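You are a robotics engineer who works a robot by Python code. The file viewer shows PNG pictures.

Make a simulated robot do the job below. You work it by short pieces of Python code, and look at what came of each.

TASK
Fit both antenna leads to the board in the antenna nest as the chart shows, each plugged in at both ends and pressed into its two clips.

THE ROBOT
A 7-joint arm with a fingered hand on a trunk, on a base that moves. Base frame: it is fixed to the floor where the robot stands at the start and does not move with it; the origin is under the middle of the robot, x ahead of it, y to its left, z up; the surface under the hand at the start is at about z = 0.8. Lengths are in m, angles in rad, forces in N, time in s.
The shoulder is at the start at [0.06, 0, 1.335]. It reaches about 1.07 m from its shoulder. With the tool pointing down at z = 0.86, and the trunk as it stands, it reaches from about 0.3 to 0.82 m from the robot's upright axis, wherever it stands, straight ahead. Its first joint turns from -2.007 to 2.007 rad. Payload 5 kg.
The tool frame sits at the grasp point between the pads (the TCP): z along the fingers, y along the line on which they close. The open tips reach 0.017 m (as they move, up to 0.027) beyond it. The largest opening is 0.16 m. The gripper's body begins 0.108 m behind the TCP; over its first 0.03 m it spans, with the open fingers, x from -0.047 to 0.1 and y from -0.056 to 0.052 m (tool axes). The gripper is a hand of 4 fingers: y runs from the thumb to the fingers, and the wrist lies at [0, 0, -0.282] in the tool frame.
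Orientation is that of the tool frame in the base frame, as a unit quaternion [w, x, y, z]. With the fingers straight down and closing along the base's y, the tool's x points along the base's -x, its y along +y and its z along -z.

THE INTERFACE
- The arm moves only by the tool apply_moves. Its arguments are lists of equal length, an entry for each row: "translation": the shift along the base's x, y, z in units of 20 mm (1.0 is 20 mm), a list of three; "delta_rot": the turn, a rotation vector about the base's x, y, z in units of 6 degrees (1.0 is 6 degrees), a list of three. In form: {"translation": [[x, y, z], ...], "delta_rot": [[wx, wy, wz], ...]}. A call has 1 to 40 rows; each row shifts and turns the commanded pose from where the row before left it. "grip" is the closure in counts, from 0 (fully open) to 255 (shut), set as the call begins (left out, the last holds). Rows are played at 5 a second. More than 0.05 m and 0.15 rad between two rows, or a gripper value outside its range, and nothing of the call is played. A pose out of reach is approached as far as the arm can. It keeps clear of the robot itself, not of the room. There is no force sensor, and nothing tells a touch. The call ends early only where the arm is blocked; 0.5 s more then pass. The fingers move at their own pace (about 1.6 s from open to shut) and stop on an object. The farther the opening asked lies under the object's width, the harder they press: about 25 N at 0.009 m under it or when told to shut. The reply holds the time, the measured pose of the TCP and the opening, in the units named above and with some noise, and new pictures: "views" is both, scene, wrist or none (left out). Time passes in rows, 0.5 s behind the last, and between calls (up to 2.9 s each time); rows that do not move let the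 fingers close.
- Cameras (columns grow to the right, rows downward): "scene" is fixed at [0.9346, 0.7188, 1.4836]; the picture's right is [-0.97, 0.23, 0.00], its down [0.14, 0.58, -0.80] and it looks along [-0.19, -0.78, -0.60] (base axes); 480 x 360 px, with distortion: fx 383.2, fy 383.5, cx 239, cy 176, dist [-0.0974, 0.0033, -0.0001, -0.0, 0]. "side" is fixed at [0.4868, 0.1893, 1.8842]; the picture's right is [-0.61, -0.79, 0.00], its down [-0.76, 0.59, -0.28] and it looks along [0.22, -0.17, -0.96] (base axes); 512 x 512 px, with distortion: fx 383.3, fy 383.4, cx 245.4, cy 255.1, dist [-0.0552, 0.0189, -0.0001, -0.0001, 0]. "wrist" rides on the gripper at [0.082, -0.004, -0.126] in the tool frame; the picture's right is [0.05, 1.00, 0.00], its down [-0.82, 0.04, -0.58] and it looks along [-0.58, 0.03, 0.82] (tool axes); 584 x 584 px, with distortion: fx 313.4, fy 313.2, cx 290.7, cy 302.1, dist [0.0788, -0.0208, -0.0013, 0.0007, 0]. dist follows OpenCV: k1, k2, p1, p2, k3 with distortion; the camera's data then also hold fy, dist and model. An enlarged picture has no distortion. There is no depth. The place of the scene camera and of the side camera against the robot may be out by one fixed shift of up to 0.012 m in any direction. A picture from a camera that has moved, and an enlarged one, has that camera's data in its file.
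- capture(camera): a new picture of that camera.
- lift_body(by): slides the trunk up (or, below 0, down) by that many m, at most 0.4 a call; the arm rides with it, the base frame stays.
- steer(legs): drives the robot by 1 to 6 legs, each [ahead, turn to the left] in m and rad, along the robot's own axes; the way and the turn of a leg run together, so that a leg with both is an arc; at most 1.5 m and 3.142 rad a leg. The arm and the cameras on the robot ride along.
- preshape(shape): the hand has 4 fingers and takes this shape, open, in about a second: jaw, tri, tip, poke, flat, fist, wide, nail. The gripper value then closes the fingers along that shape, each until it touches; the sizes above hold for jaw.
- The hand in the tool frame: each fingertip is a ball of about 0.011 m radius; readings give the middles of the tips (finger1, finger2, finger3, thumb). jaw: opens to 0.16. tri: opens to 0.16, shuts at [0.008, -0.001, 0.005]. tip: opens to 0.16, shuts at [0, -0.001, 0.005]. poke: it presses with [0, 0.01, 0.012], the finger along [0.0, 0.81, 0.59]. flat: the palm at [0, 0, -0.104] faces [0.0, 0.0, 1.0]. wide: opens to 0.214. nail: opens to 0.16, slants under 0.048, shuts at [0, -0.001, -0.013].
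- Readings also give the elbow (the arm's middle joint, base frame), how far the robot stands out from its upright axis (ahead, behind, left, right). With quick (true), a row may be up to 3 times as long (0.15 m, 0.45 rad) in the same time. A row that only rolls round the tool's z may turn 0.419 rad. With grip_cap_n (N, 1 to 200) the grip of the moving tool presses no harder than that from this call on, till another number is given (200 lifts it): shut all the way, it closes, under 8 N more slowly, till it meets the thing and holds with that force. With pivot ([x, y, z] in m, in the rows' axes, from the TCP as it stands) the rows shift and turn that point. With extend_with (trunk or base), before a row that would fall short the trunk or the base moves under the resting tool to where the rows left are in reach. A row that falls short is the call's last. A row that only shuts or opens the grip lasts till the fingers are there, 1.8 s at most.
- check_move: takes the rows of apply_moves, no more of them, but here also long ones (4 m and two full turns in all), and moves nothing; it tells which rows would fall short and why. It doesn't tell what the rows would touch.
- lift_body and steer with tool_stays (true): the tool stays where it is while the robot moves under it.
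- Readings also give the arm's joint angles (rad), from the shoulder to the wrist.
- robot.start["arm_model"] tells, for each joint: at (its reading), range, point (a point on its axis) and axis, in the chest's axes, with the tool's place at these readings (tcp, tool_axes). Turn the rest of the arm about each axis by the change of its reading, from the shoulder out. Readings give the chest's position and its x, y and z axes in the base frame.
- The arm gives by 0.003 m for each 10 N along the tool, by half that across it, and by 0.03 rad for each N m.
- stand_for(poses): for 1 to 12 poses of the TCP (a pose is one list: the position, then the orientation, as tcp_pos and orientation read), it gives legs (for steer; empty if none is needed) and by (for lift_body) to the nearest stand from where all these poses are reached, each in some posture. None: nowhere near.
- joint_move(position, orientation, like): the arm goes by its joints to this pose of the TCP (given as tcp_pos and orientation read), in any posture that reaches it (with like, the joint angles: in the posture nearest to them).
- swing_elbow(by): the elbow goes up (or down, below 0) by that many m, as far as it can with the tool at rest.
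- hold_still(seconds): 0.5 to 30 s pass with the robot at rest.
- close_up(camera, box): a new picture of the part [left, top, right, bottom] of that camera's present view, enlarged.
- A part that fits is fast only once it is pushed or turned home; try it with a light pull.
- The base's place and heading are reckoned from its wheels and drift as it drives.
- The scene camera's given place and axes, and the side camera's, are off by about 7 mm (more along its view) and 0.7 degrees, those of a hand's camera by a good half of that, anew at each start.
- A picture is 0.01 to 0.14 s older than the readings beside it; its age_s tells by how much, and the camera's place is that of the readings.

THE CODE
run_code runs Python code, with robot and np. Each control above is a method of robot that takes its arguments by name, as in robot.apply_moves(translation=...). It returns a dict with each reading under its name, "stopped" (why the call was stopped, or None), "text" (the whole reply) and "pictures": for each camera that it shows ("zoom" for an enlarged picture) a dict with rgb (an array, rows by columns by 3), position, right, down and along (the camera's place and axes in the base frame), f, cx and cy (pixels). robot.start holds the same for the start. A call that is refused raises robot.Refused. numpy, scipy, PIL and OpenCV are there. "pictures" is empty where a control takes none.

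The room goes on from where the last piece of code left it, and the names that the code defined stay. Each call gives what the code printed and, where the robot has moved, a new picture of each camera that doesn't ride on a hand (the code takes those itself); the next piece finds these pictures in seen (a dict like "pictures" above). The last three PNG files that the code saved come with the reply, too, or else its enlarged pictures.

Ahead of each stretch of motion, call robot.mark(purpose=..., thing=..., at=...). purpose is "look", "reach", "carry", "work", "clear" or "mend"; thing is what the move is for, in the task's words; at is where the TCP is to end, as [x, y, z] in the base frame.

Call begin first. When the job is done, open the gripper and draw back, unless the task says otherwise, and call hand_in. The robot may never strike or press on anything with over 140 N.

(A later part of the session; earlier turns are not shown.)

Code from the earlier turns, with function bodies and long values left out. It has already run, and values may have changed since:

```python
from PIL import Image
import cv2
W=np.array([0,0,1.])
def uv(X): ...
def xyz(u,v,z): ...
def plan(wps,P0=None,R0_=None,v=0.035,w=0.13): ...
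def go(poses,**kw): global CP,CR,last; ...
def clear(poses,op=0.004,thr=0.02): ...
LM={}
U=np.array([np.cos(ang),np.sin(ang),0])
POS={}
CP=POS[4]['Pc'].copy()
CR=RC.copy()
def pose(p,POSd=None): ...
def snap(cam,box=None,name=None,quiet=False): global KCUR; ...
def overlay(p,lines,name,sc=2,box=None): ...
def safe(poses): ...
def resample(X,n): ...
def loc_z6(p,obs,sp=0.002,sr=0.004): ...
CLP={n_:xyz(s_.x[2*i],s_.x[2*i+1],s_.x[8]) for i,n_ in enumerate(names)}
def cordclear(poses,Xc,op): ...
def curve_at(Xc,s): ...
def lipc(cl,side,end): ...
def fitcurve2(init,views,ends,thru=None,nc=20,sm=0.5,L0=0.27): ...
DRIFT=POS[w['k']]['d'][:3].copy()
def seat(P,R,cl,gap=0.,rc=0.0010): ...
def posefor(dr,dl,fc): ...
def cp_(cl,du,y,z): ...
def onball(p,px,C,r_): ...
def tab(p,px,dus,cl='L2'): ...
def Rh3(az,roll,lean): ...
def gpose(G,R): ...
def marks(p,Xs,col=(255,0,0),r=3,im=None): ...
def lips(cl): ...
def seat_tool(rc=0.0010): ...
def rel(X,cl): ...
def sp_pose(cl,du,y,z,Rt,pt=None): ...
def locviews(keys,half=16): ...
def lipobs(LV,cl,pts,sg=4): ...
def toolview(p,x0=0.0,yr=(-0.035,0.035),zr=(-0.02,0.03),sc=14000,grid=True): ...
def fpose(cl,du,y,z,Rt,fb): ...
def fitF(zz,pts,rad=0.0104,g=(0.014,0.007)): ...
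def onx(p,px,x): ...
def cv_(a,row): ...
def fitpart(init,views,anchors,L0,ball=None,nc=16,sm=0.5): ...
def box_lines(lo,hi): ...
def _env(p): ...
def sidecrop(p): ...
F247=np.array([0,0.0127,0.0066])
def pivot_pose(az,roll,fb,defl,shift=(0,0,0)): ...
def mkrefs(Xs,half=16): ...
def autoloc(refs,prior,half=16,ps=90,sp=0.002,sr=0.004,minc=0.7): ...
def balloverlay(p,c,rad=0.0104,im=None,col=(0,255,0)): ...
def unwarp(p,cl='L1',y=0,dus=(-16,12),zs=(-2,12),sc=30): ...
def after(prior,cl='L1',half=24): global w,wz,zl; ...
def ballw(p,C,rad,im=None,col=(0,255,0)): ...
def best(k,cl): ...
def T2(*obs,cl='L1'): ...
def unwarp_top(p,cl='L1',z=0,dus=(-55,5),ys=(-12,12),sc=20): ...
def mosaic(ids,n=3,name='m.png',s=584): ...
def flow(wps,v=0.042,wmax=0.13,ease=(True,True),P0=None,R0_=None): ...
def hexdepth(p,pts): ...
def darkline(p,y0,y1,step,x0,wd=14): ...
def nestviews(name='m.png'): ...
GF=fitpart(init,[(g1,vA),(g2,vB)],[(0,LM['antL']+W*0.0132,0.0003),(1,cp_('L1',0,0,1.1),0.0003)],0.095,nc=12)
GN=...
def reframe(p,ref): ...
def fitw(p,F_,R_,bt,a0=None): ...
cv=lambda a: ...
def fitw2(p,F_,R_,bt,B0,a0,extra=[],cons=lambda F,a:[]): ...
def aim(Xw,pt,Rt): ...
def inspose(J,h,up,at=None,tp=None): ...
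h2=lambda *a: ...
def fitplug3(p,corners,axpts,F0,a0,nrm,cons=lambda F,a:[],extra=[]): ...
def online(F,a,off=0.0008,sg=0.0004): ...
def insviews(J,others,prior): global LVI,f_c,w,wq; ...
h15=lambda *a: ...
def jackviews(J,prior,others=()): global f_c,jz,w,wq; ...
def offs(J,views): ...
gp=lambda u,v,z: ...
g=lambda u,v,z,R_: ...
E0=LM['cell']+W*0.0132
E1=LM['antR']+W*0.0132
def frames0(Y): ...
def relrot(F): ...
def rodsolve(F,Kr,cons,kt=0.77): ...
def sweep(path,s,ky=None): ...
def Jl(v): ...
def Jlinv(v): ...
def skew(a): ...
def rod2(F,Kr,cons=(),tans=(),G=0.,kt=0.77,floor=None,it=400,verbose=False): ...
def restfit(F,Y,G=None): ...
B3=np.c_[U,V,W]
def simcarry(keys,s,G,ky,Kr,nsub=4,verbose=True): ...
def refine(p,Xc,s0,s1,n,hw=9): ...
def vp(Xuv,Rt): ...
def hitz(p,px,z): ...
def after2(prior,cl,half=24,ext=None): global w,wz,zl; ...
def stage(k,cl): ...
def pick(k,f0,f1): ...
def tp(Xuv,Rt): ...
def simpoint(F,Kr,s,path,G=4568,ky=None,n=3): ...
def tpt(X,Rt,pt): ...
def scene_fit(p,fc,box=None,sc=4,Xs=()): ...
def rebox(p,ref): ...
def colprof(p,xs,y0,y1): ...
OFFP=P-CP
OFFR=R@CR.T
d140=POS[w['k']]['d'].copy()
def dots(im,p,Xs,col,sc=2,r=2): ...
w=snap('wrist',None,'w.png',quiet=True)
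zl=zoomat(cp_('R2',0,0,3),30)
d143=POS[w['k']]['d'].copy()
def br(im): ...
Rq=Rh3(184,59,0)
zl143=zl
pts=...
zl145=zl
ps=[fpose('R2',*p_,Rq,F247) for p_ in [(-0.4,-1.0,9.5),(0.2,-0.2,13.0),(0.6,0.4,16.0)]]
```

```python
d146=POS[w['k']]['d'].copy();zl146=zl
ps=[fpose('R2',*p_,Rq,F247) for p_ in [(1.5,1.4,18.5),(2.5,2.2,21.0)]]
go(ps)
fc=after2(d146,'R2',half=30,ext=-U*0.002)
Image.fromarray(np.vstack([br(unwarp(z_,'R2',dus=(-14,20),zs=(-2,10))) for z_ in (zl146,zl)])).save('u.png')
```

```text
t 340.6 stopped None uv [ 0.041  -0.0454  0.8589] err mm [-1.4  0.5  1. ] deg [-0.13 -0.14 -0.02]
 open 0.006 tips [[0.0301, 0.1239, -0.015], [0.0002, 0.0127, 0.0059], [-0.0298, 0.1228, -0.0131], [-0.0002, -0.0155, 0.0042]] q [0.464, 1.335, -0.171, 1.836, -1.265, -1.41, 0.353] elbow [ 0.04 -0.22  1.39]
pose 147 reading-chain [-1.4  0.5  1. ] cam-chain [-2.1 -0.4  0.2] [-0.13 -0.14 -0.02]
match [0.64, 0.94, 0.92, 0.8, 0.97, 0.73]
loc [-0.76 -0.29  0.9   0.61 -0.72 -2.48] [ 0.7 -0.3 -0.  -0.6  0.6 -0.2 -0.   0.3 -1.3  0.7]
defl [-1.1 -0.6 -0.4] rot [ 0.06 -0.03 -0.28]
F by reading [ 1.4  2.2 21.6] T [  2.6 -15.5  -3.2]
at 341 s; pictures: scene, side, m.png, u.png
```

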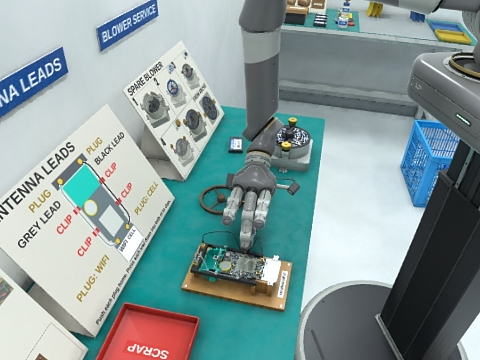

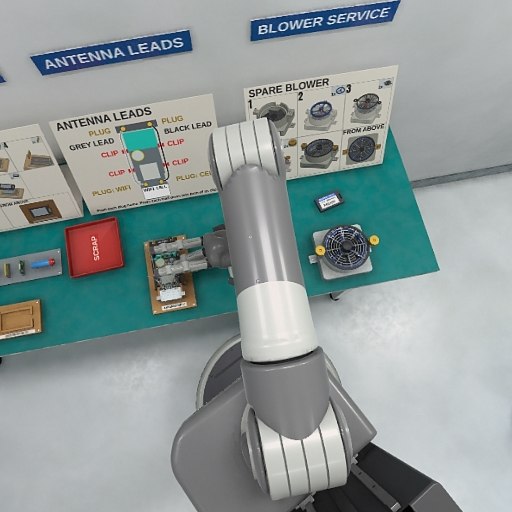

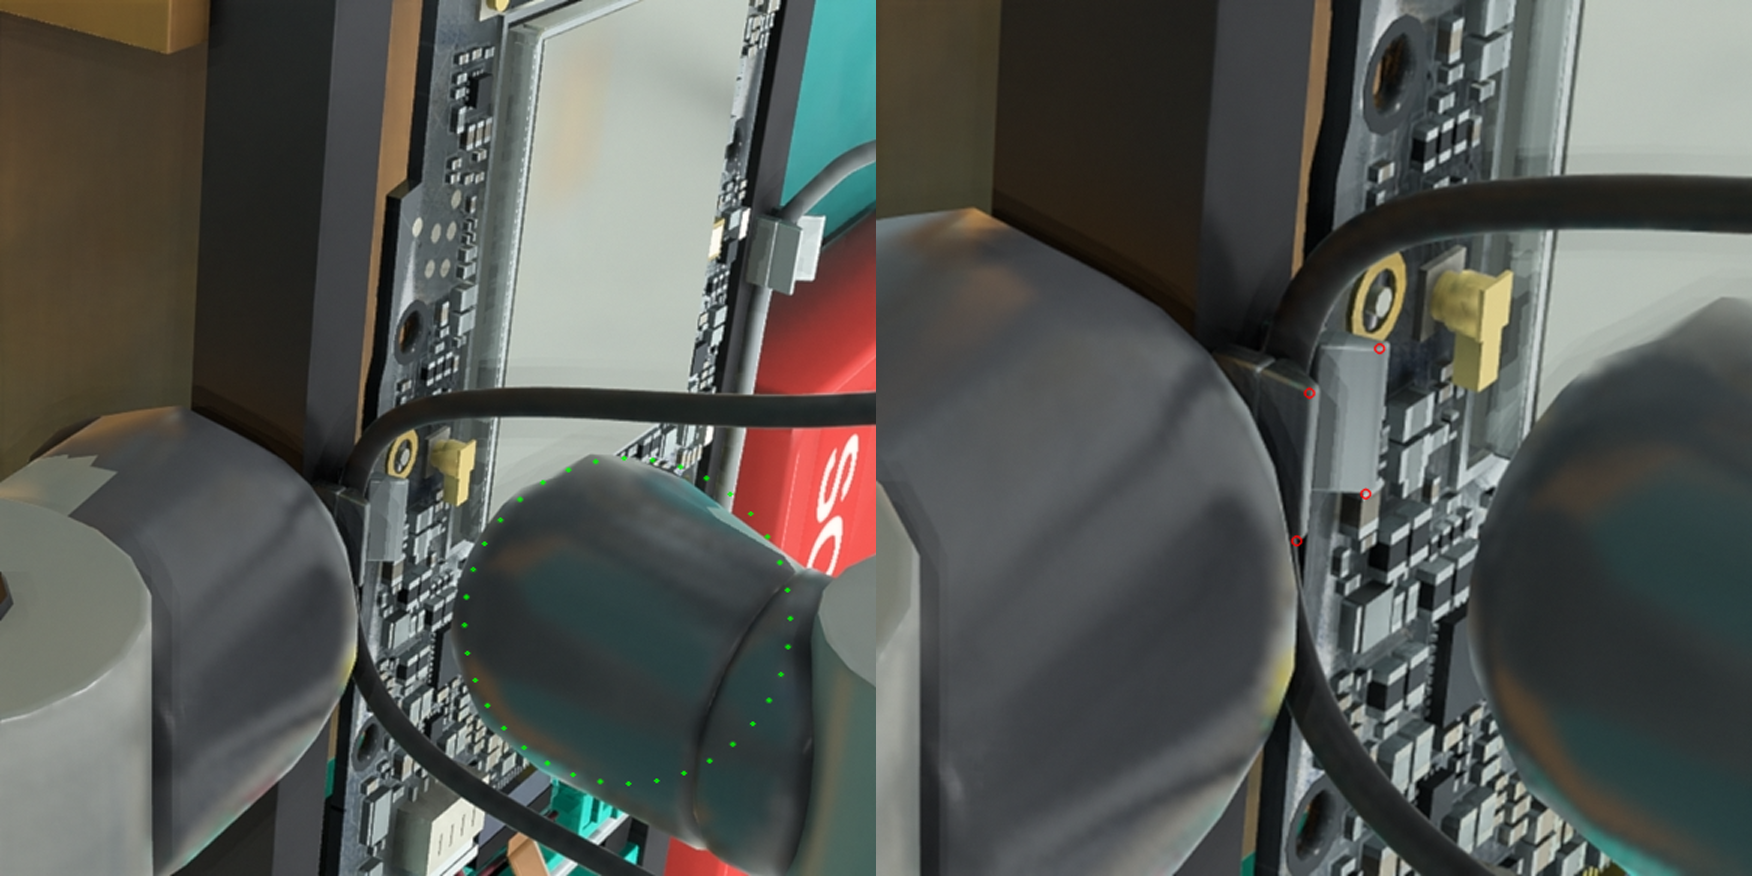

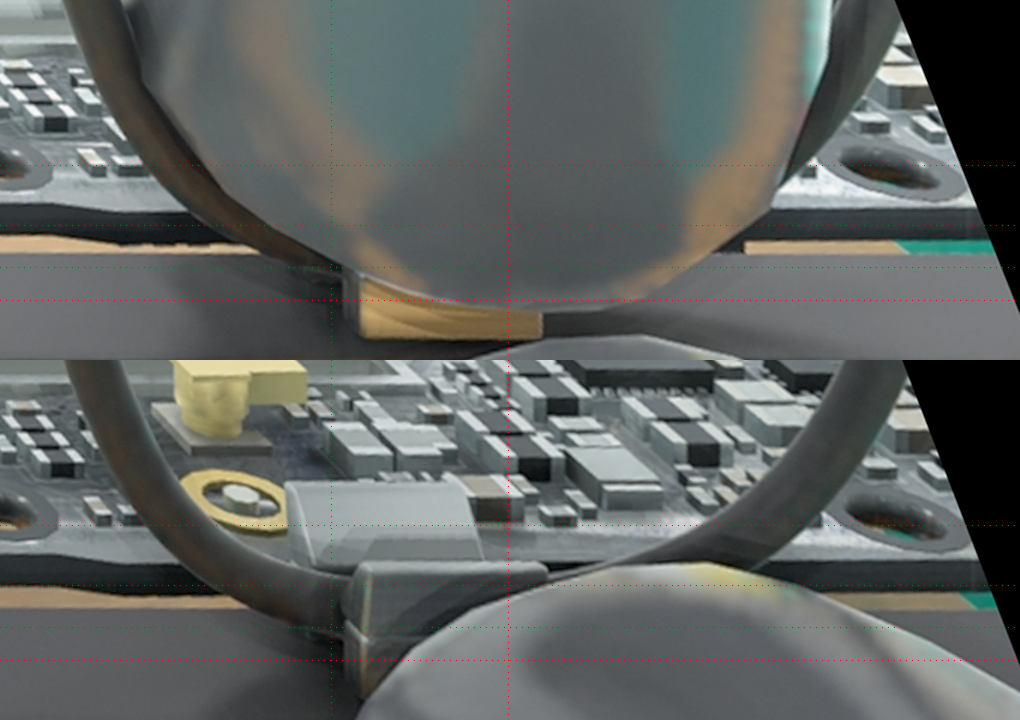

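```python
wa=snap('wrist',[280,170,530,420],None,quiet=True)
Image.fromarray(cv2.resize(wa['rgb'],None,fx=2,fy=2,interpolation=cv2.INTER_CUBIC)).save('wa.png')
sz=snap('scene',[190,210,270,270],None,quiet=True)
sd=snap('side',[150,235,210,295],None,quiet=True)
Image.fromarray(np.hstack([cv2.resize(sz['rgb'],None,fx=2,fy=2,interpolation=cv2.INTER_CUBIC)[:716],cv2.resize(sd['rgb'],(716,716),interpolation=cv2.INTER_CUBIC)])).save('n.png')
```

```text
at 341 s; pictures: wa.png, n.png
```

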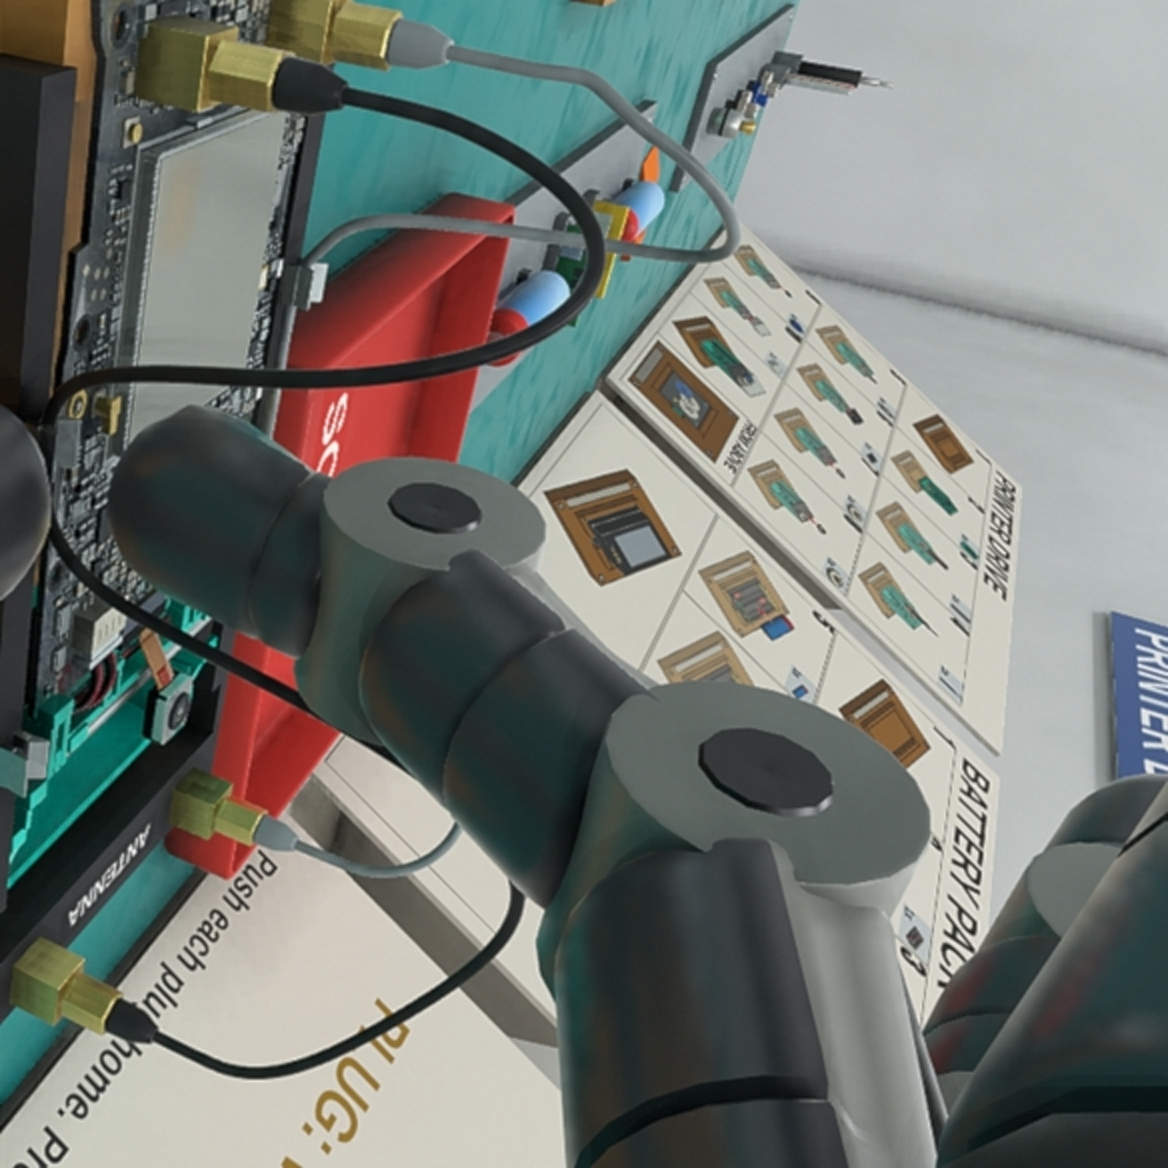

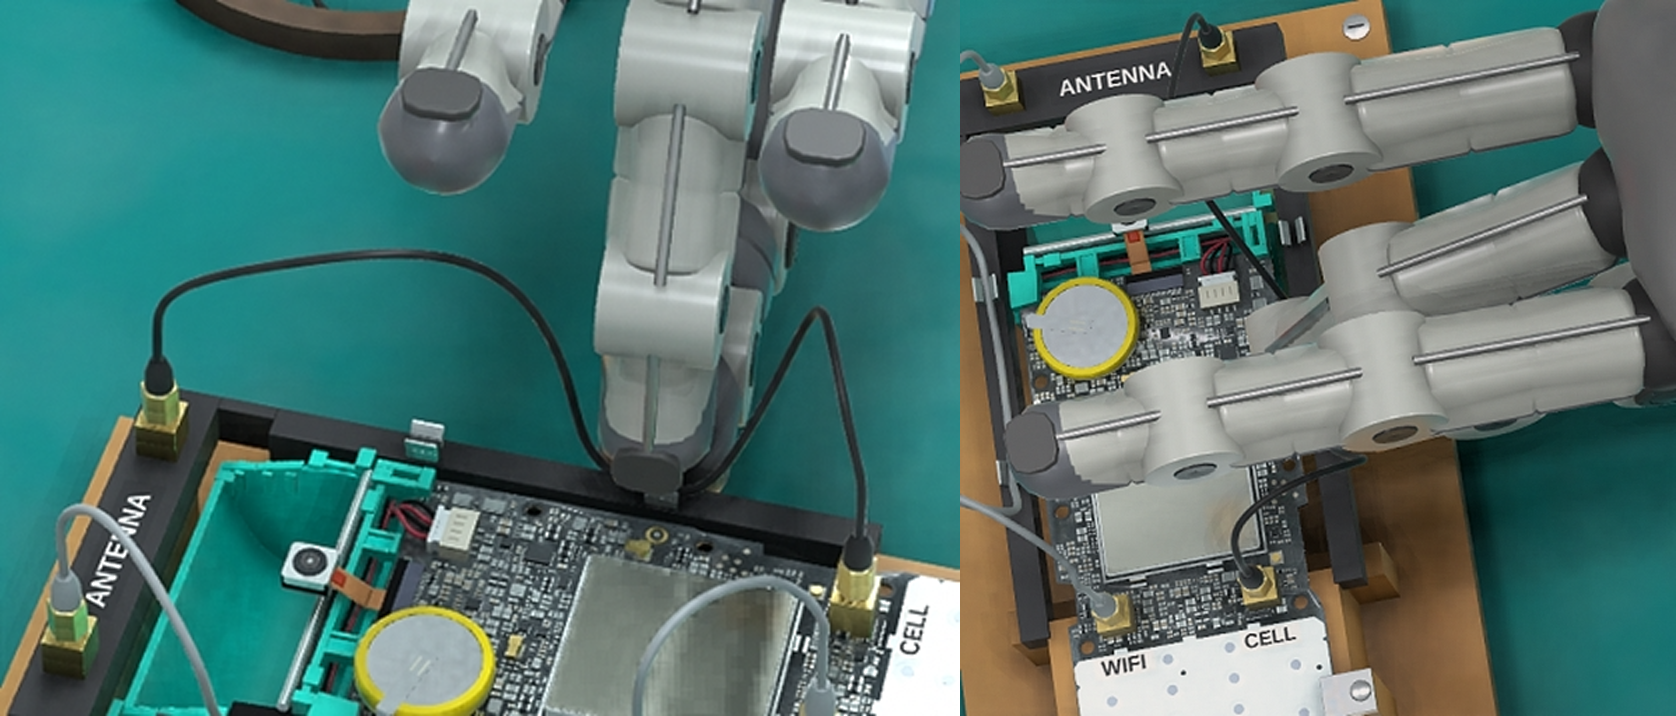

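```python
cw=np.array([(370,100),(430,116),(490,142),(550,180),(585,222),(597,260),(585,298),(545,332),(480,357),(400,372),(300,377),(200,376),(120,375),(80,381),(60,398),(53,525),(66,555),(100,590),(160,628),(230,665),(295,698),(350,732),(516,895),(510,925),(480,962),(430,995),(370,1030),(310,1060),(260,1073),(215,1066),(180,1048)])/2.
cs=np.array([(158,340),(159,308),(180,287),(230,272),(300,260),(370,254),(430,255),(480,267),(520,295),(548,335),(568,385),(582,430),(598,460),(720,470),(745,435),(770,390),(797,342),(813,314),(826,325),(835,365),(848,420),(859,475),(861,520)])/2.
cd=(np.array([(1200,17),(1188,35),(1178,70),(1172,92),(1212,207),(1240,243),(1275,287),(1355,461),(1320,472),(1280,488),(1250,508),(1236,535),(1241,560)])-[960,0])*512/716.
XR2=cp_('R2',0,0,1.5)
init=[E0,E0+W*0.02,xyz(0.008,-0.03,0.903),xyz(0.02,-0.045,0.895),xyz(0.027,-0.042,0.865),cp_('R2',-7,0,4),XR2,cp_('R2',10,0,5),cp_('R2',20,3,25),cp_('R2',32,10,52),xyz(0.095,-0.017,0.908),xyz(0.12,-0.022,0.895),E1+W*0.012,E1]
XB9=fitcurve2(init,[(wa,cw),(sz,cs),(sd,cd)],(E0,E1),thru=[(0.004,E0+W*0.004,0.0005),(0.266,E1+W*0.004,0.0005),(0.114,XR2,0.003)],nc=28,sm=1.0)
Y9=resample(XB9,55)[0]
for i,y in enumerate(Y9): print(i*5,rel(y,'R2'),end=' | ')
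ln=list(zip(XB9[:-4:4],XB9[4::4]))
Image.fromarray(np.hstack([cv2.resize(overlay(wa,ln,None),(716,716)),overlay(sz,ln,None)[:716]])).save('m.png')
```

```text
curve rms 0.37 length 0.2707
0 [-39.   19.5  21. ] | 5 [-39.2  19.3  26. ] | 10 [-38.9  19.1  31. ] | 15 [-38.3  18.9  36. ] | 20 [-37.2  18.4  40.8] | 25 [-35.7  17.1  45.4] | 30 [-33.9  14.8  49.5] | 35 [-31.9  11.2  52.3] | 40 [-30.    6.7  53.5] | 45 [-28.3   2.1  53. ] | 50 [-26.8  -2.3  51. ] | 55 [-25.4  -5.8  47.8] | 60 [-24.   -8.5  43.8] | 65 [-22.6 -10.1  39.3] | 70 [-21.3 -10.8  34.5] | 75 [-19.9 -10.6  29.7] | 80 [-18.3  -9.9  25. ] | 85 [-16.6  -8.8  20.4] | 90 [-15.   -7.2  15.9] | 95 [-13.1  -5.3  11.6] | 100 [-10.8  -3.4   7.7] | 105 [-7.5 -1.6  4.3] | 110 [-3.3 -0.3  2. ] | 115 [1.6 0.3 1.1] | 120 [6.5 0.4 1.9] | 125 [10.8  0.1  4.3] | 130 [14.  -0.3  8.1] | 135 [16.  -0.5 12.7] | 140 [17.1 -0.4 17.6] | 145 [18.  -0.2 22.5] | 150 [18.9  0.3 27.4] | 155 [20.   0.8 32.3] | 160 [21.4  1.6 37. ] | 165 [23.   2.4 41.7] | 170 [24.9  3.4 46.2] | 175 [27.1  4.8 50.5] | 180 [29.8  6.3 54.5] | 185 [32.9  8.2 57.9] | 190 [36.7 10.1 60.6] | 195 [41.  11.9 62.4] | 200 [45.6 13.6 63.4] | 205 [50.4 14.8 63.3] | 210 [55.3 15.5 62.3] | 215 [60.  15.7 60.5] | 220 [64.3 15.4 58.1] | 225 [68.5 14.7 55.4] | 230 [72.6 13.8 52.6] | 235 [76.6 12.9 49.8] | 240 [80.6 12.  46.9] | 245 [84.5 11.2 43.8] | 250 [87.9 10.7 40.2] | 255 [90.5 10.4 35.9] | 260 [91.9 10.4 31.1] | 265 [92.3 10.6 26.1] | 270 [92.1 10.6 21.1] |
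at 341 s; pictures: m.png
```

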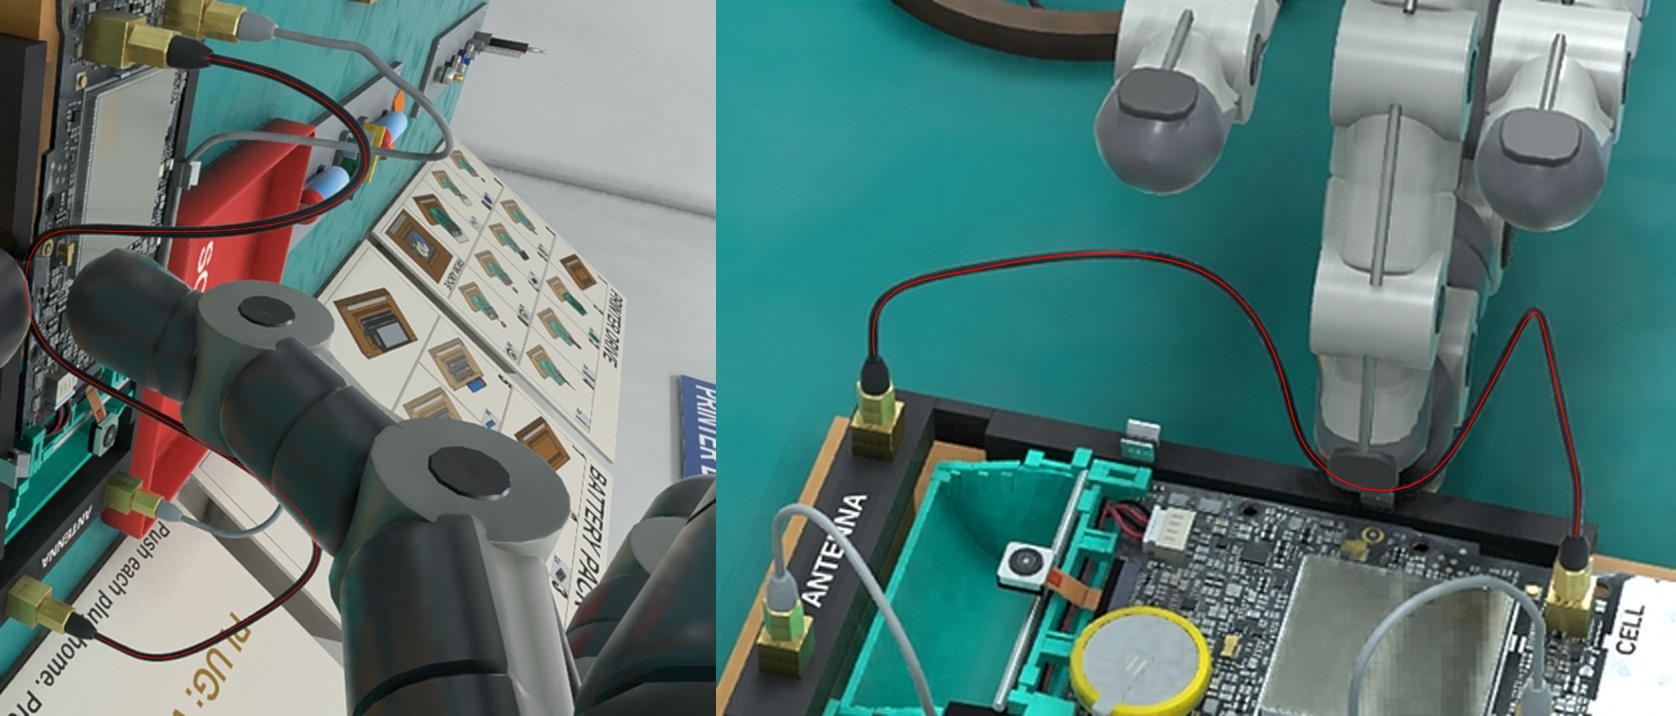

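```python
P,R=pose(w);OFFP=P-CP;OFFR=R@CR.T;print((uv(P)-uv(CP))*1e3)
CS=np.array([0,-0.0007,0.0055])   # middle of the saddle between the shut tips
print('saddle now',rel(P+R@CS,'R2'))
Xc,tc=curve_at(XB9,0.170);print(rel(Xc,'R2'),(B3.T@tc).round(2))
up=[((3.0,-6.0,22),Rh3(184,53,0)),((4.5,-4.0,34),Rh3(184,42,0)),((7.5,-0.5,44),Rh3(184,28,0)),((11.5,2.0,50),Rh3(184,16,0)),((14.0,2.6,50.5),Rh3(184,12,0))]
wps=[sp_pose('R2',*c,r_,CS) for c,r_ in up]
ps=flow(wps,v=0.010,wmax=0.12)
tr=[(p+OFFP,OFFR@r_) for p,r_ in ps]
for i,t_ in enumerate(tr):
    print(i,rel(t_[0]+t_[1]@CS,'R2'),end=' ');cordclear([t_],XB9,0.004 if i<3 else 0.0)
cordclear(tr,GN,0.0);cordclear(tr,GF,0.0);clear(tr[1:],0.003,0.006);safe(ps)
# rod check of the swing
Y9u=np.array([uv(y) for y in resample(XB9,28)[0]]);F9=frames0(Y9u);SEG=np.linalg.norm(np.diff(Y9u,axis=0),axis=1);Y0=Y9u.copy()
c2=uv(CLP['R2'])
for ky in (None,0.3):
    F=F9.copy();Kr=relrot(F9).copy();print('ky',ky)
    path=np.array([(Y9u[16]*0.9+Y9u[15]*0.1-c2)*1e3,(29.5,1,30.5),(37,0.5,22),(42.3,0,13),(44.3,0,8.5),(44.8,0,3)])
    for a_,b_ in zip(path[:-1],path[1:]):
        for f in (0.33,0.67,1):
            Pq=c2+(a_*(1-f)+b_*f)*1e-3
            F,Y,Fo=rod3(F,Kr,[(0.1135,Y9u[11]*0.65+Y9u[12]*0.35),(0.159,Pq)],oris=[(11,F9[12])],it=600)
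            if ky:
                e=relrot(F)-Kr;e[:,2]=0;m=np.linalg.norm(e,axis=1);Kr=Kr+e*(np.maximum(m-ky,0)/np.maximum(m,1e-9))[:,None]
        print('  ',b_,'F',Fo[1].round(0),'on R2',Fo[0].round(0),'tan',F[16][:,2].round(2),'loop',((Y[19]-c2)*1e3).round(0),((Y[22]-c2)*1e3).round(0))
```

```text
[-1.1818 -0.9144  1.1586]
saddle now [ 2.  -6.2  9.7]
[24.9  3.4 46.2] [0.42 0.23 0.88]
flow 9 max step 0.009 0.114
0 [ 2.3 -6.2 14.6] cord clearance {'nails': (0.0098, 0), 'thtip': (0.0021, 0), 'ftip': (0.0049, 0), 'f2': (0.008, 0)}
1 [ 3.1 -5.9 23.3] cord clearance {'nails': (0.0054, 0), 'thtip': (0.0056, 0), 'ftip': (0.0057, 0), 'f2': (0.01, 0)}
2 [ 4.  -4.8 30.7] cord clearance {'nails': (0.0068, 0), 'thtip': (0.0066, 0), 'ftip': (0.0066, 0), 'f2': (0.0121, 0)}
3 [ 5.  -3.3 36.6] cord clearance {'nails': (0.0073, 0), 'thtip': (0.0058, 0), 'ftip': (0.0066, 0), 'f2': (0.013, 0)}
4 [ 6.4 -1.5 41.3] cord clearance {'nails': (0.0076, 0), 'thtip': (0.0054, 0), 'ftip': (0.0069, 0), 'f2': (0.0144, 0)}
5 [ 8.1 -0.  45.4] cord clearance {'nails': (0.0079, 0), 'thtip': (0.005, 0), 'ftip': (0.0069, 0)}
6 [10.1  1.4 49. ] cord clearance {'nails': (0.0086, 0), 'thtip': (0.0046, 0), 'ftip': (0.0066, 0)}
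7 [12.5  2.3 50.3] cord clearance {'nails': (0.0092, 0), 'thtip': (0.0035, 0), 'ftip': (0.0052, 0)}
8 [14.   2.6 50.5] cord clearance {'nails': (0.0096, 0), 'thtip': (0.0027, 0), 'ftip': (0.0041, 0)}
cord clearance {}
cord clearance {}
clear {('nails', 'frame'): (0.0005, 0), ('thtip', 'frame'): (0.0038, 0)}
rows 9 net turn 47.1
ky None
   [29.5  1.  30.5] F [-166.  -59. 2845.] on R2 [ -478.   -30. -2636.] tan [0.36 0.12 0.92] loop [41. 10. 58.] [67. 17. 60.]
   [37.   0.5 22. ] F [ 251. -309. 4279.] on R2 [-1392.    92. -3932.] tan [0.53 0.08 0.84] loop [44.  8. 51.] [68. 18. 59.]
   [42.3  0.  13. ] F [ -933. -1039.  3925.] on R2 [ -555.   569. -3544.] tan [ 0.78 -0.02  0.63] loop [48.  2. 42.] [66. 15. 57.]
   [44.3  0.   8.5] F [-5268. -1724.  2909.] on R2 [ 3700.  1011. -2582.] tan [ 0.91 -0.08  0.4 ] loop [52. -5. 37.] [65.  9. 55.]
   [44.8  0.   3. ] F [-2080. -2351.  3473.] on R2 [  652.  1534. -3272.] tan [ 0.96 -0.16  0.24] loop [ 55. -11.  28.] [64.  1. 51.]
ky 0.3
   [29.5  1.  30.5] F [-166.  -59. 2845.] on R2 [ -478.   -30. -2636.] tan [0.36 0.12 0.92] loop [41. 10. 58.] [67. 17. 60.]
   [37.   0.5 22. ] F [-937. -347. 2965.] on R2 [ -207.   124. -2609.] tan [0.55 0.06 0.84] loop [44.  7. 51.] [68. 17. 59.]
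   [42.3  0.  13. ] F [-3566.  -565.  1816.] on R2 [ 2230.   218. -1496.] tan [0.81 0.   0.59] loop [46.  2. 43.] [66. 13. 57.]
   [44.3  0.   8.5] F [-7914.  -415.   930.] on R2 [6660.  108. -693.] tan [0.93 0.01 0.36] loop [45.  0. 38.] [64. 12. 55.]
   [44.8  0.   3. ] F [-5288.  -284.  1938.] on R2 [ 4175.    41. -1745.] tan [0.97 0.03 0.22] loop [44.  1. 33.] [61. 11. 51.]
at 341 s; pictures: scene, side
```

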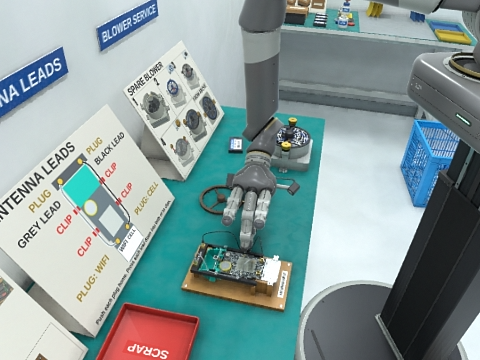

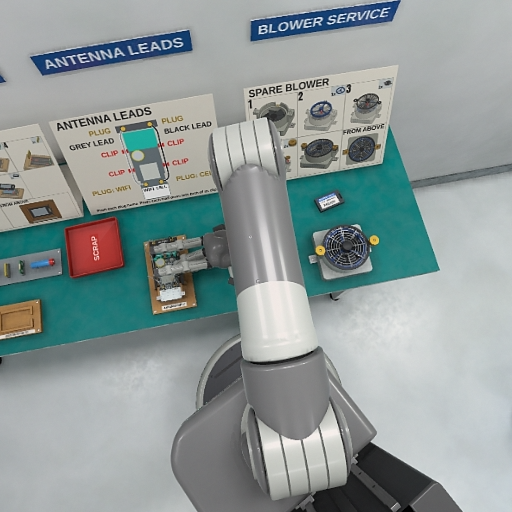

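```python
sw=[((18.5,3.0,48.5),Rh3(184,12,0),0.005),((27,1.8,43),Rh3(184,17,0),0.006),((34.5,0.0,35.5),Rh3(184,24,0),0.006)]
wps=[sp_pose('R2',*c,r_,CS)+(0.010,) for c,r_ in [((2.6,-8.0,20),Rh3(184,54,0))]+up[1:]]+[sp_pose('R2',*c,r_,CS)+(v_,) for c,r_,v_ in sw]
ps=flow(wps,wmax=0.12);tr=[(p+OFFP,OFFR@r_) for p,r_ in ps]
cordclear(tr,GN,0.0);cordclear(tr,GF,0.0);safe(ps)
robot.mark(purpose='reach',thing='black lead, cord for the far right clip',at=[float(x) for x in sp_pose('R2',*up[-1][0],up[-1][1],CS)[0]-DRIFT])
r=go(ps[:2]);r=go(ps[2:],grip=255,grip_cap_n=8)
w=snap('wrist',None,'w.png',quiet=True);POS[w['k']]['d']=np.r_[CP+OFFP-POS[w['k']]['P'],d140[3:]*0.5]
wa=snap('wrist',[200,150,420,370],None,quiet=True);sz=snap('scene',[190,210,270,270],None,quiet=True)
Image.fromarray(np.hstack([cv2.resize(wa['rgb'],None,fx=1.5,fy=1.5,interpolation=cv2.INTER_CUBIC),np.vstack([cv2.resize(sz['rgb'],None,fx=2,fy=2,interpolation=cv2.INTER_CUBIC),np.zeros((876-2*sz['rgb'].shape[0],960,3),np.uint8)])])).save('wa.png')
LV=locviews(['cam','antR','cell','wifi','R1','R2'],half=16)
```

```text
flow 14 max step 0.009 0.112
cord clearance {}
cord clearance {}
rows 14 net turn 35.1
t 341.4 stopped None uv [ 0.0421 -0.0465  0.8726] err mm [-1.   0.3  1.1] deg [ 0.1  -0.25  0.19]
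 open 0.0055 tips [[0.0301, 0.1239, -0.015], [0.0002, 0.0127, 0.0059], [-0.0298, 0.1228, -0.0131], [0.0, -0.0152, 0.0051]] q [0.377, 1.236, -0.216, 1.923, -1.26, -1.307, 0.339] elbow [ 0.03 -0.19  1.43]
t 344.0 stopped None uv [ 0.0748 -0.0364  0.8859] err mm [-0.1 -0.2  0.4] deg [-0.03 -0.31  0.03]
 open 0.0002 tips [[0.0298, 0.094, 0.0054], [0.0006, 0.008, 0.0057], [-0.0294, 0.094, 0.0039], [0.0001, -0.0101, 0.0033]] q [-0.03, 1.028, -0.377, 2.018, -1.363, -0.85, 0.51] elbow [-0.03 -0.06  1.51]
pose 148 reading-chain [-0.1 -0.2  0.4] cam-chain [-1.2  2.3 -0.6] [-0.03 -0.31  0.03]
at 344 s; pictures: scene, side, w.png, wa.png, m.png
```

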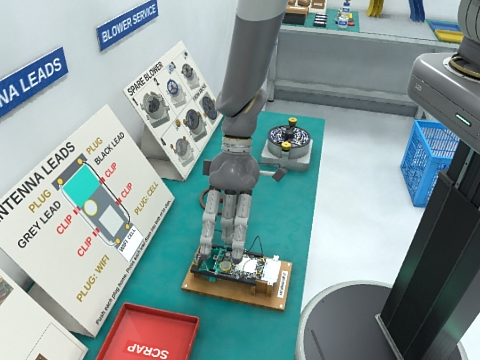

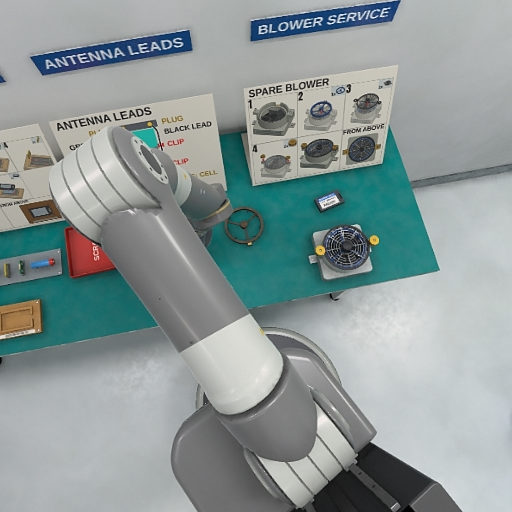

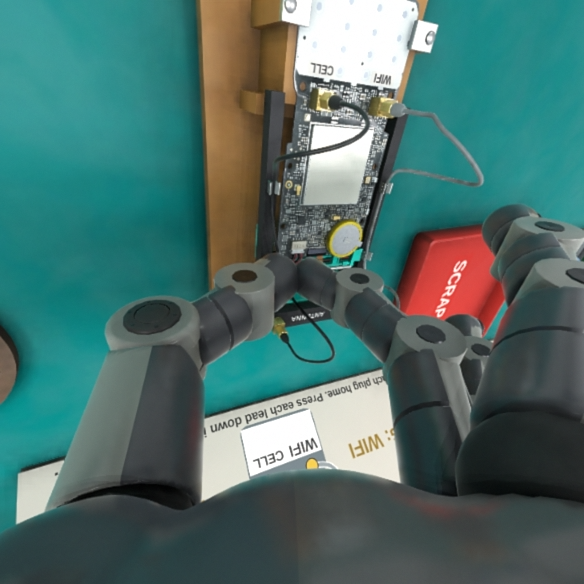

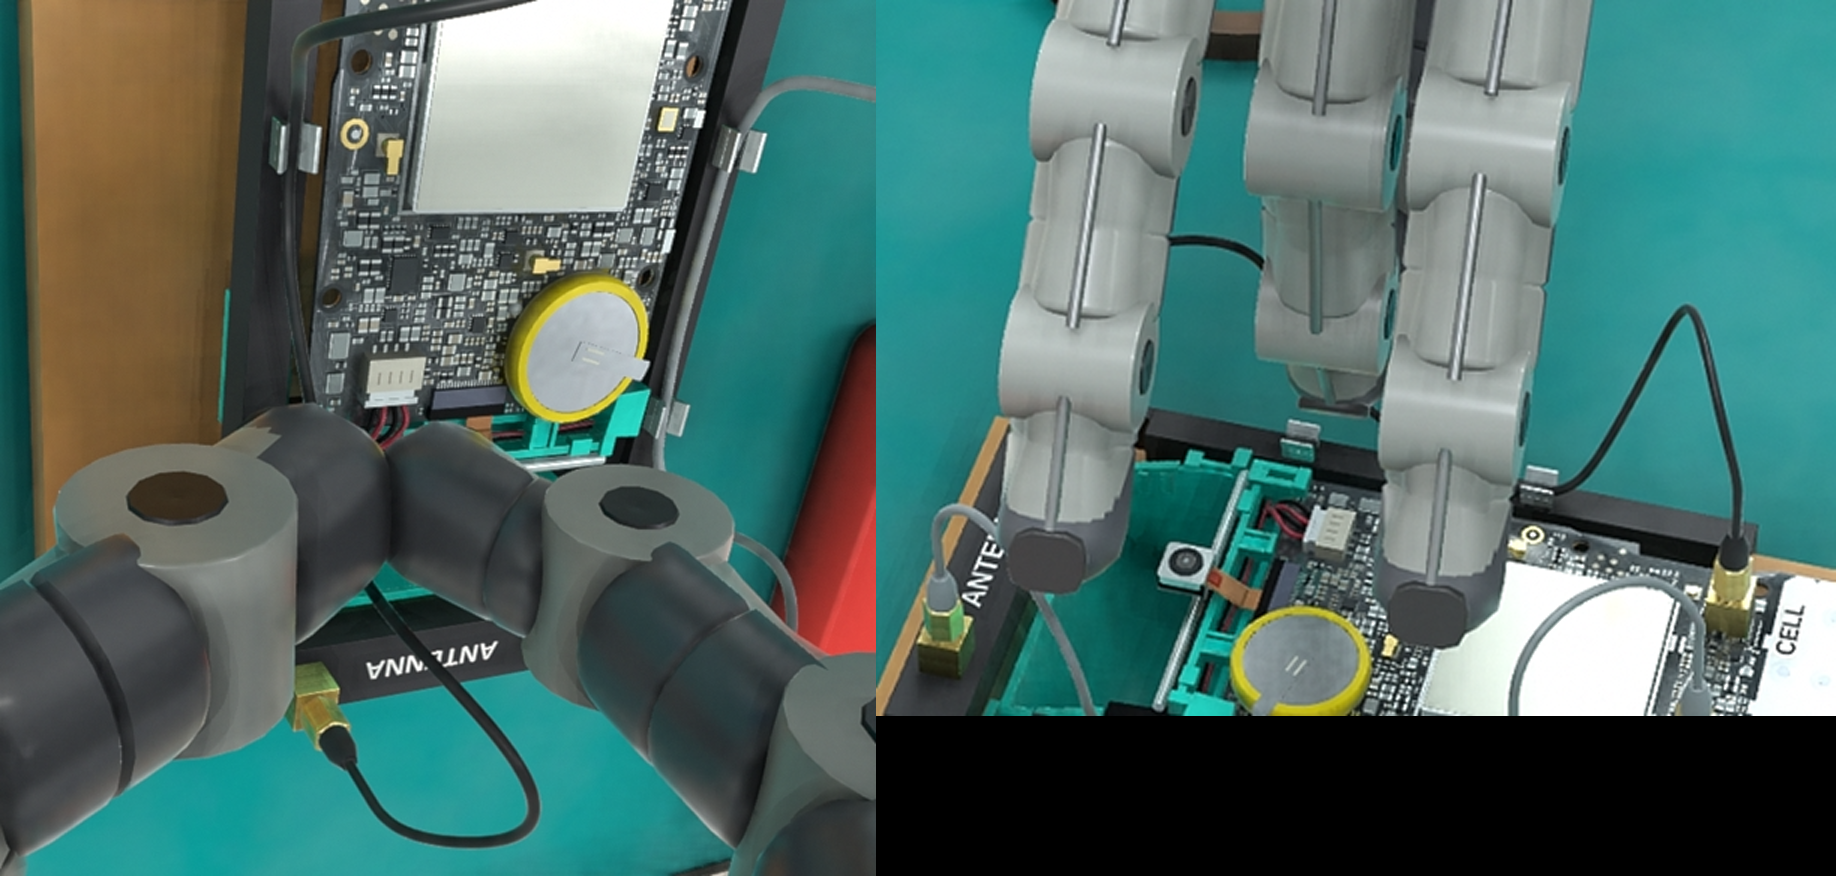

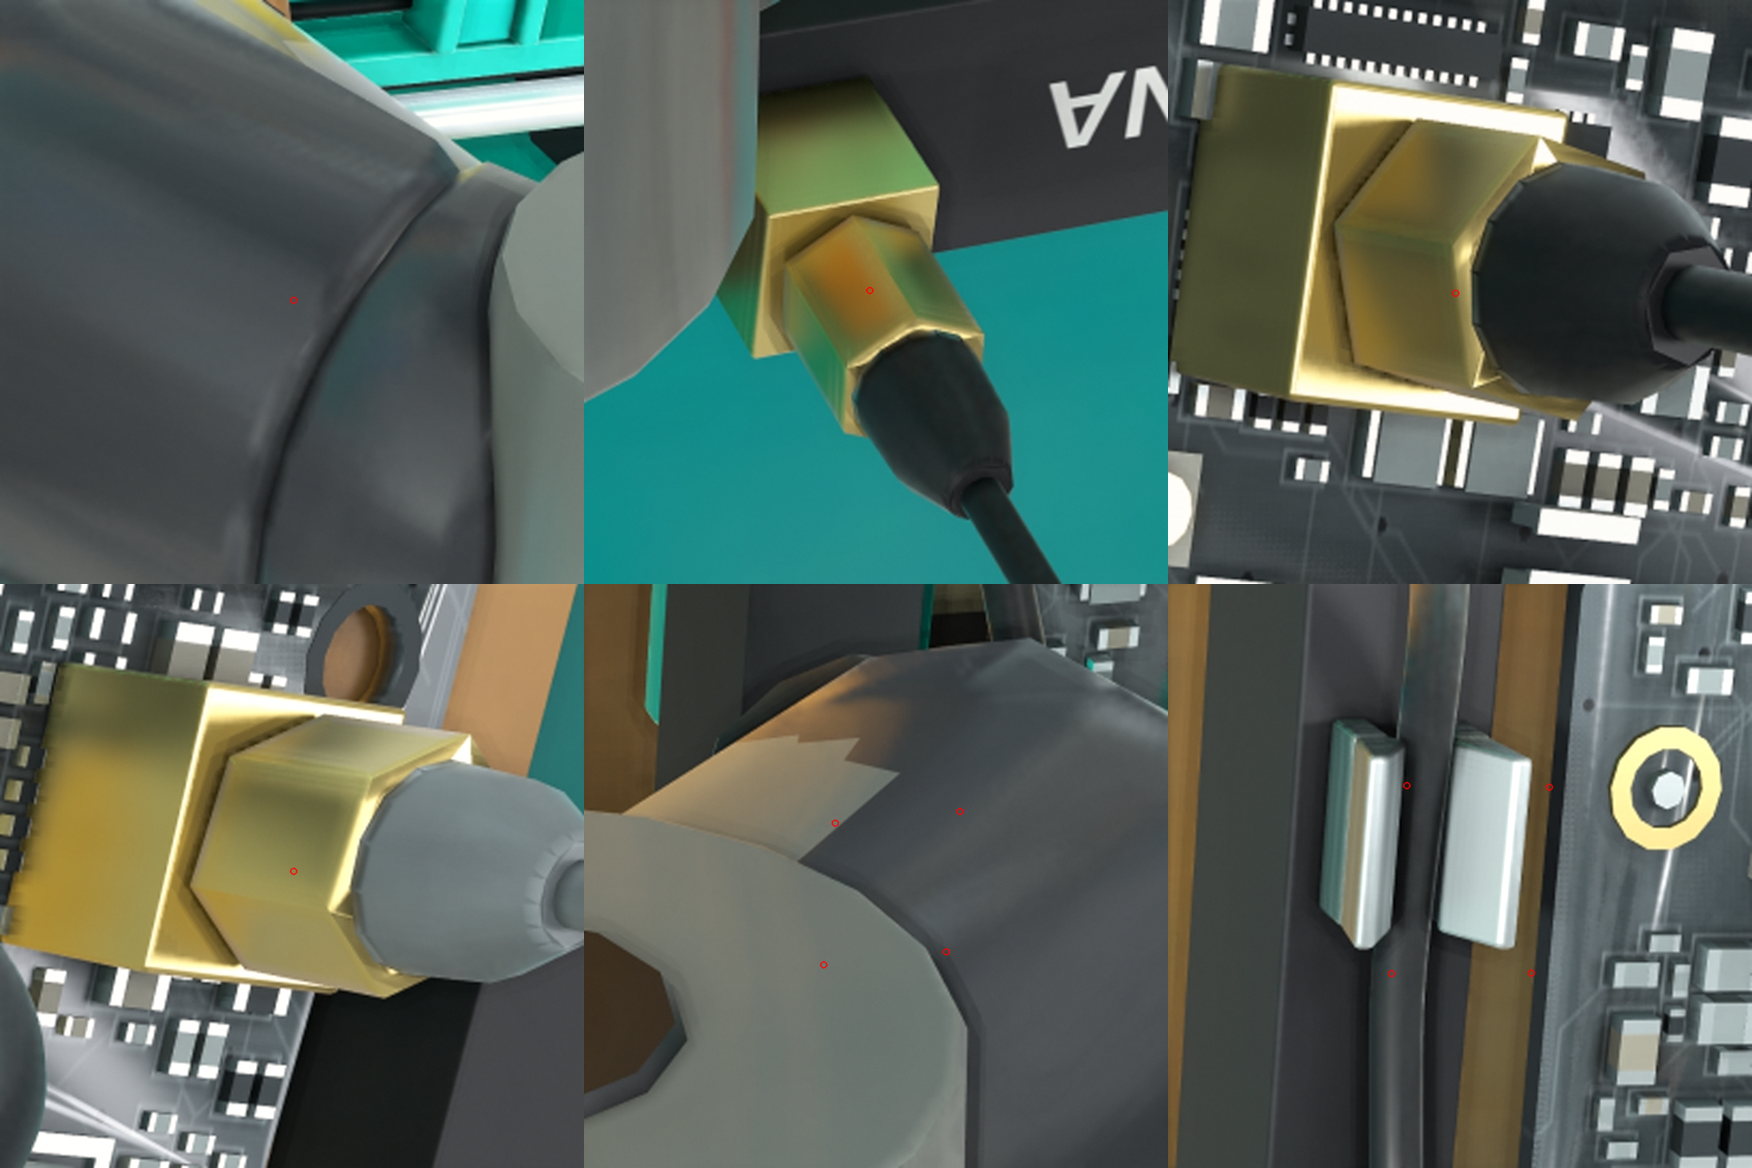

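```python
loc_z6(w,[(LM['antR'],((938+753)/2-584,(186+357)/2),LV['antR'],4),(LM['cell'],((1567+1291)/2-1168,(115+397)/2),LV['cell'],4),(LM['wifi'],((404+147)/2,(709+966)/2-584),LV['wifi'],4),(lipc('R2',-1,1),(1363-1168,948-584),LV['R2'],4),(lipc('R2',1,1),(1505-1168,947-584),LV['R2'],4),(lipc('R2',1,-1),(1524-1168,760-584),LV['R2'],4)],sp=0.003)
P,R=pose(w);OFFP=P-CP;OFFR=R@CR.T;print((uv(P)-uv(CP))*1e3,rel(P+R@CS,'R2'))
RG=Rh3(182,33,0)
wps=[sp_pose('R2',40,-2.0,27.5,Rh3(183,30,0),CS)+(0.006,),sp_pose('R1',-2.0,0.2,13.5,RG)+(0.005,),sp_pose('R1',-1.0,0.3,9.5,RG)+(0.004,)]
ps=flow(wps,wmax=0.1);tr=[(p+OFFP,OFFR@r_) for p,r_ in ps]
for t_ in tr: print(rel(t_[0]+t_[1]@CS,'R2'),end='')
cordclear(tr,GN,0.0);cordclear(tr,GF,0.0)
Pq,Rq_=sp_pose('R1',0,0.6,2.5,RG);cordclear([(Pq+OFFP,OFFR@Rq_)],GF,0.0);cordclear([(Pq+OFFP,OFFR@Rq_)],GN,0.0)
safe(ps)
robot.mark(purpose='carry',thing='black lead to its far right clip',at=[float(x) for x in ps[-1][0]-DRIFT])
dprev=POS[w['k']]['d'].copy()
r=go(ps)
w=snap('wrist',None,'w.png',quiet=True);POS[w['k']]['d']=np.r_[CP+OFFP-POS[w['k']]['P'],dprev[3:]]
wa=snap('wrist',[200,150,420,370],None,quiet=True);sz=snap('scene',[190,210,270,270],None,quiet=True)
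Image.fromarray(np.hstack([cv2.resize(wa['rgb'],None,fx=1.5,fy=1.5,interpolation=cv2.INTER_CUBIC),np.vstack([cv2.resize(sz['rgb'],None,fx=2,fy=2,interpolation=cv2.INTER_CUBIC),np.zeros((876-2*sz['rgb'].shape[0],960,3),np.uint8)])])).save('wa.png')
LV=locviews(['L2','antR','cell','wifi','R1','R2'],half=18)
```

```text
loc [-0.17 -0.17  1.47 -1.35 -2.7   0.62] [ 0.5  0.4  0.3  0.2 -0.1  0.1  0.1 -0.3 -0.2 -0.2 -0.5 -0.2]
[-0.4949  0.0224  1.4294] [35.2  0.9 35.8]
flow 7 max step 0.005 0.05
[36.5  0.2 33.8][38.8 -1.2 29.9][40.6 -2.5 26.2][42.2 -4.2 22.7][43.2 -4.8 19.4][43.8 -4.7 17. ][44.1 -4.7 16. ]cord clearance {}
cord clearance {}
cord clearance {'f3': (0.0114, 0)}
cord clearance {}
rows 7 net turn 9.3
t 345.9 stopped None uv [ 0.0834 -0.042   0.8662] err mm [0.1 0.6 0.8] deg [-0.17  0.04  0.18]
 open 0.0002 tips [[0.0298, 0.094, 0.0054], [0.0006, 0.008, 0.0057], [-0.0294, 0.094, 0.0039], [0.0001, -0.0101, 0.0033]] q [0.129, 1.117, -0.309, 1.95, -1.288, -0.983, 0.447] elbow [ 0.   -0.11  1.48]
pose 149 reading-chain [0.1 0.6 0.8] cam-chain [-0.9  2.1  0.4] [-0.17  0.04  0.18]
at 346 s; pictures: scene, side, w.png, wa.png, m.png
```

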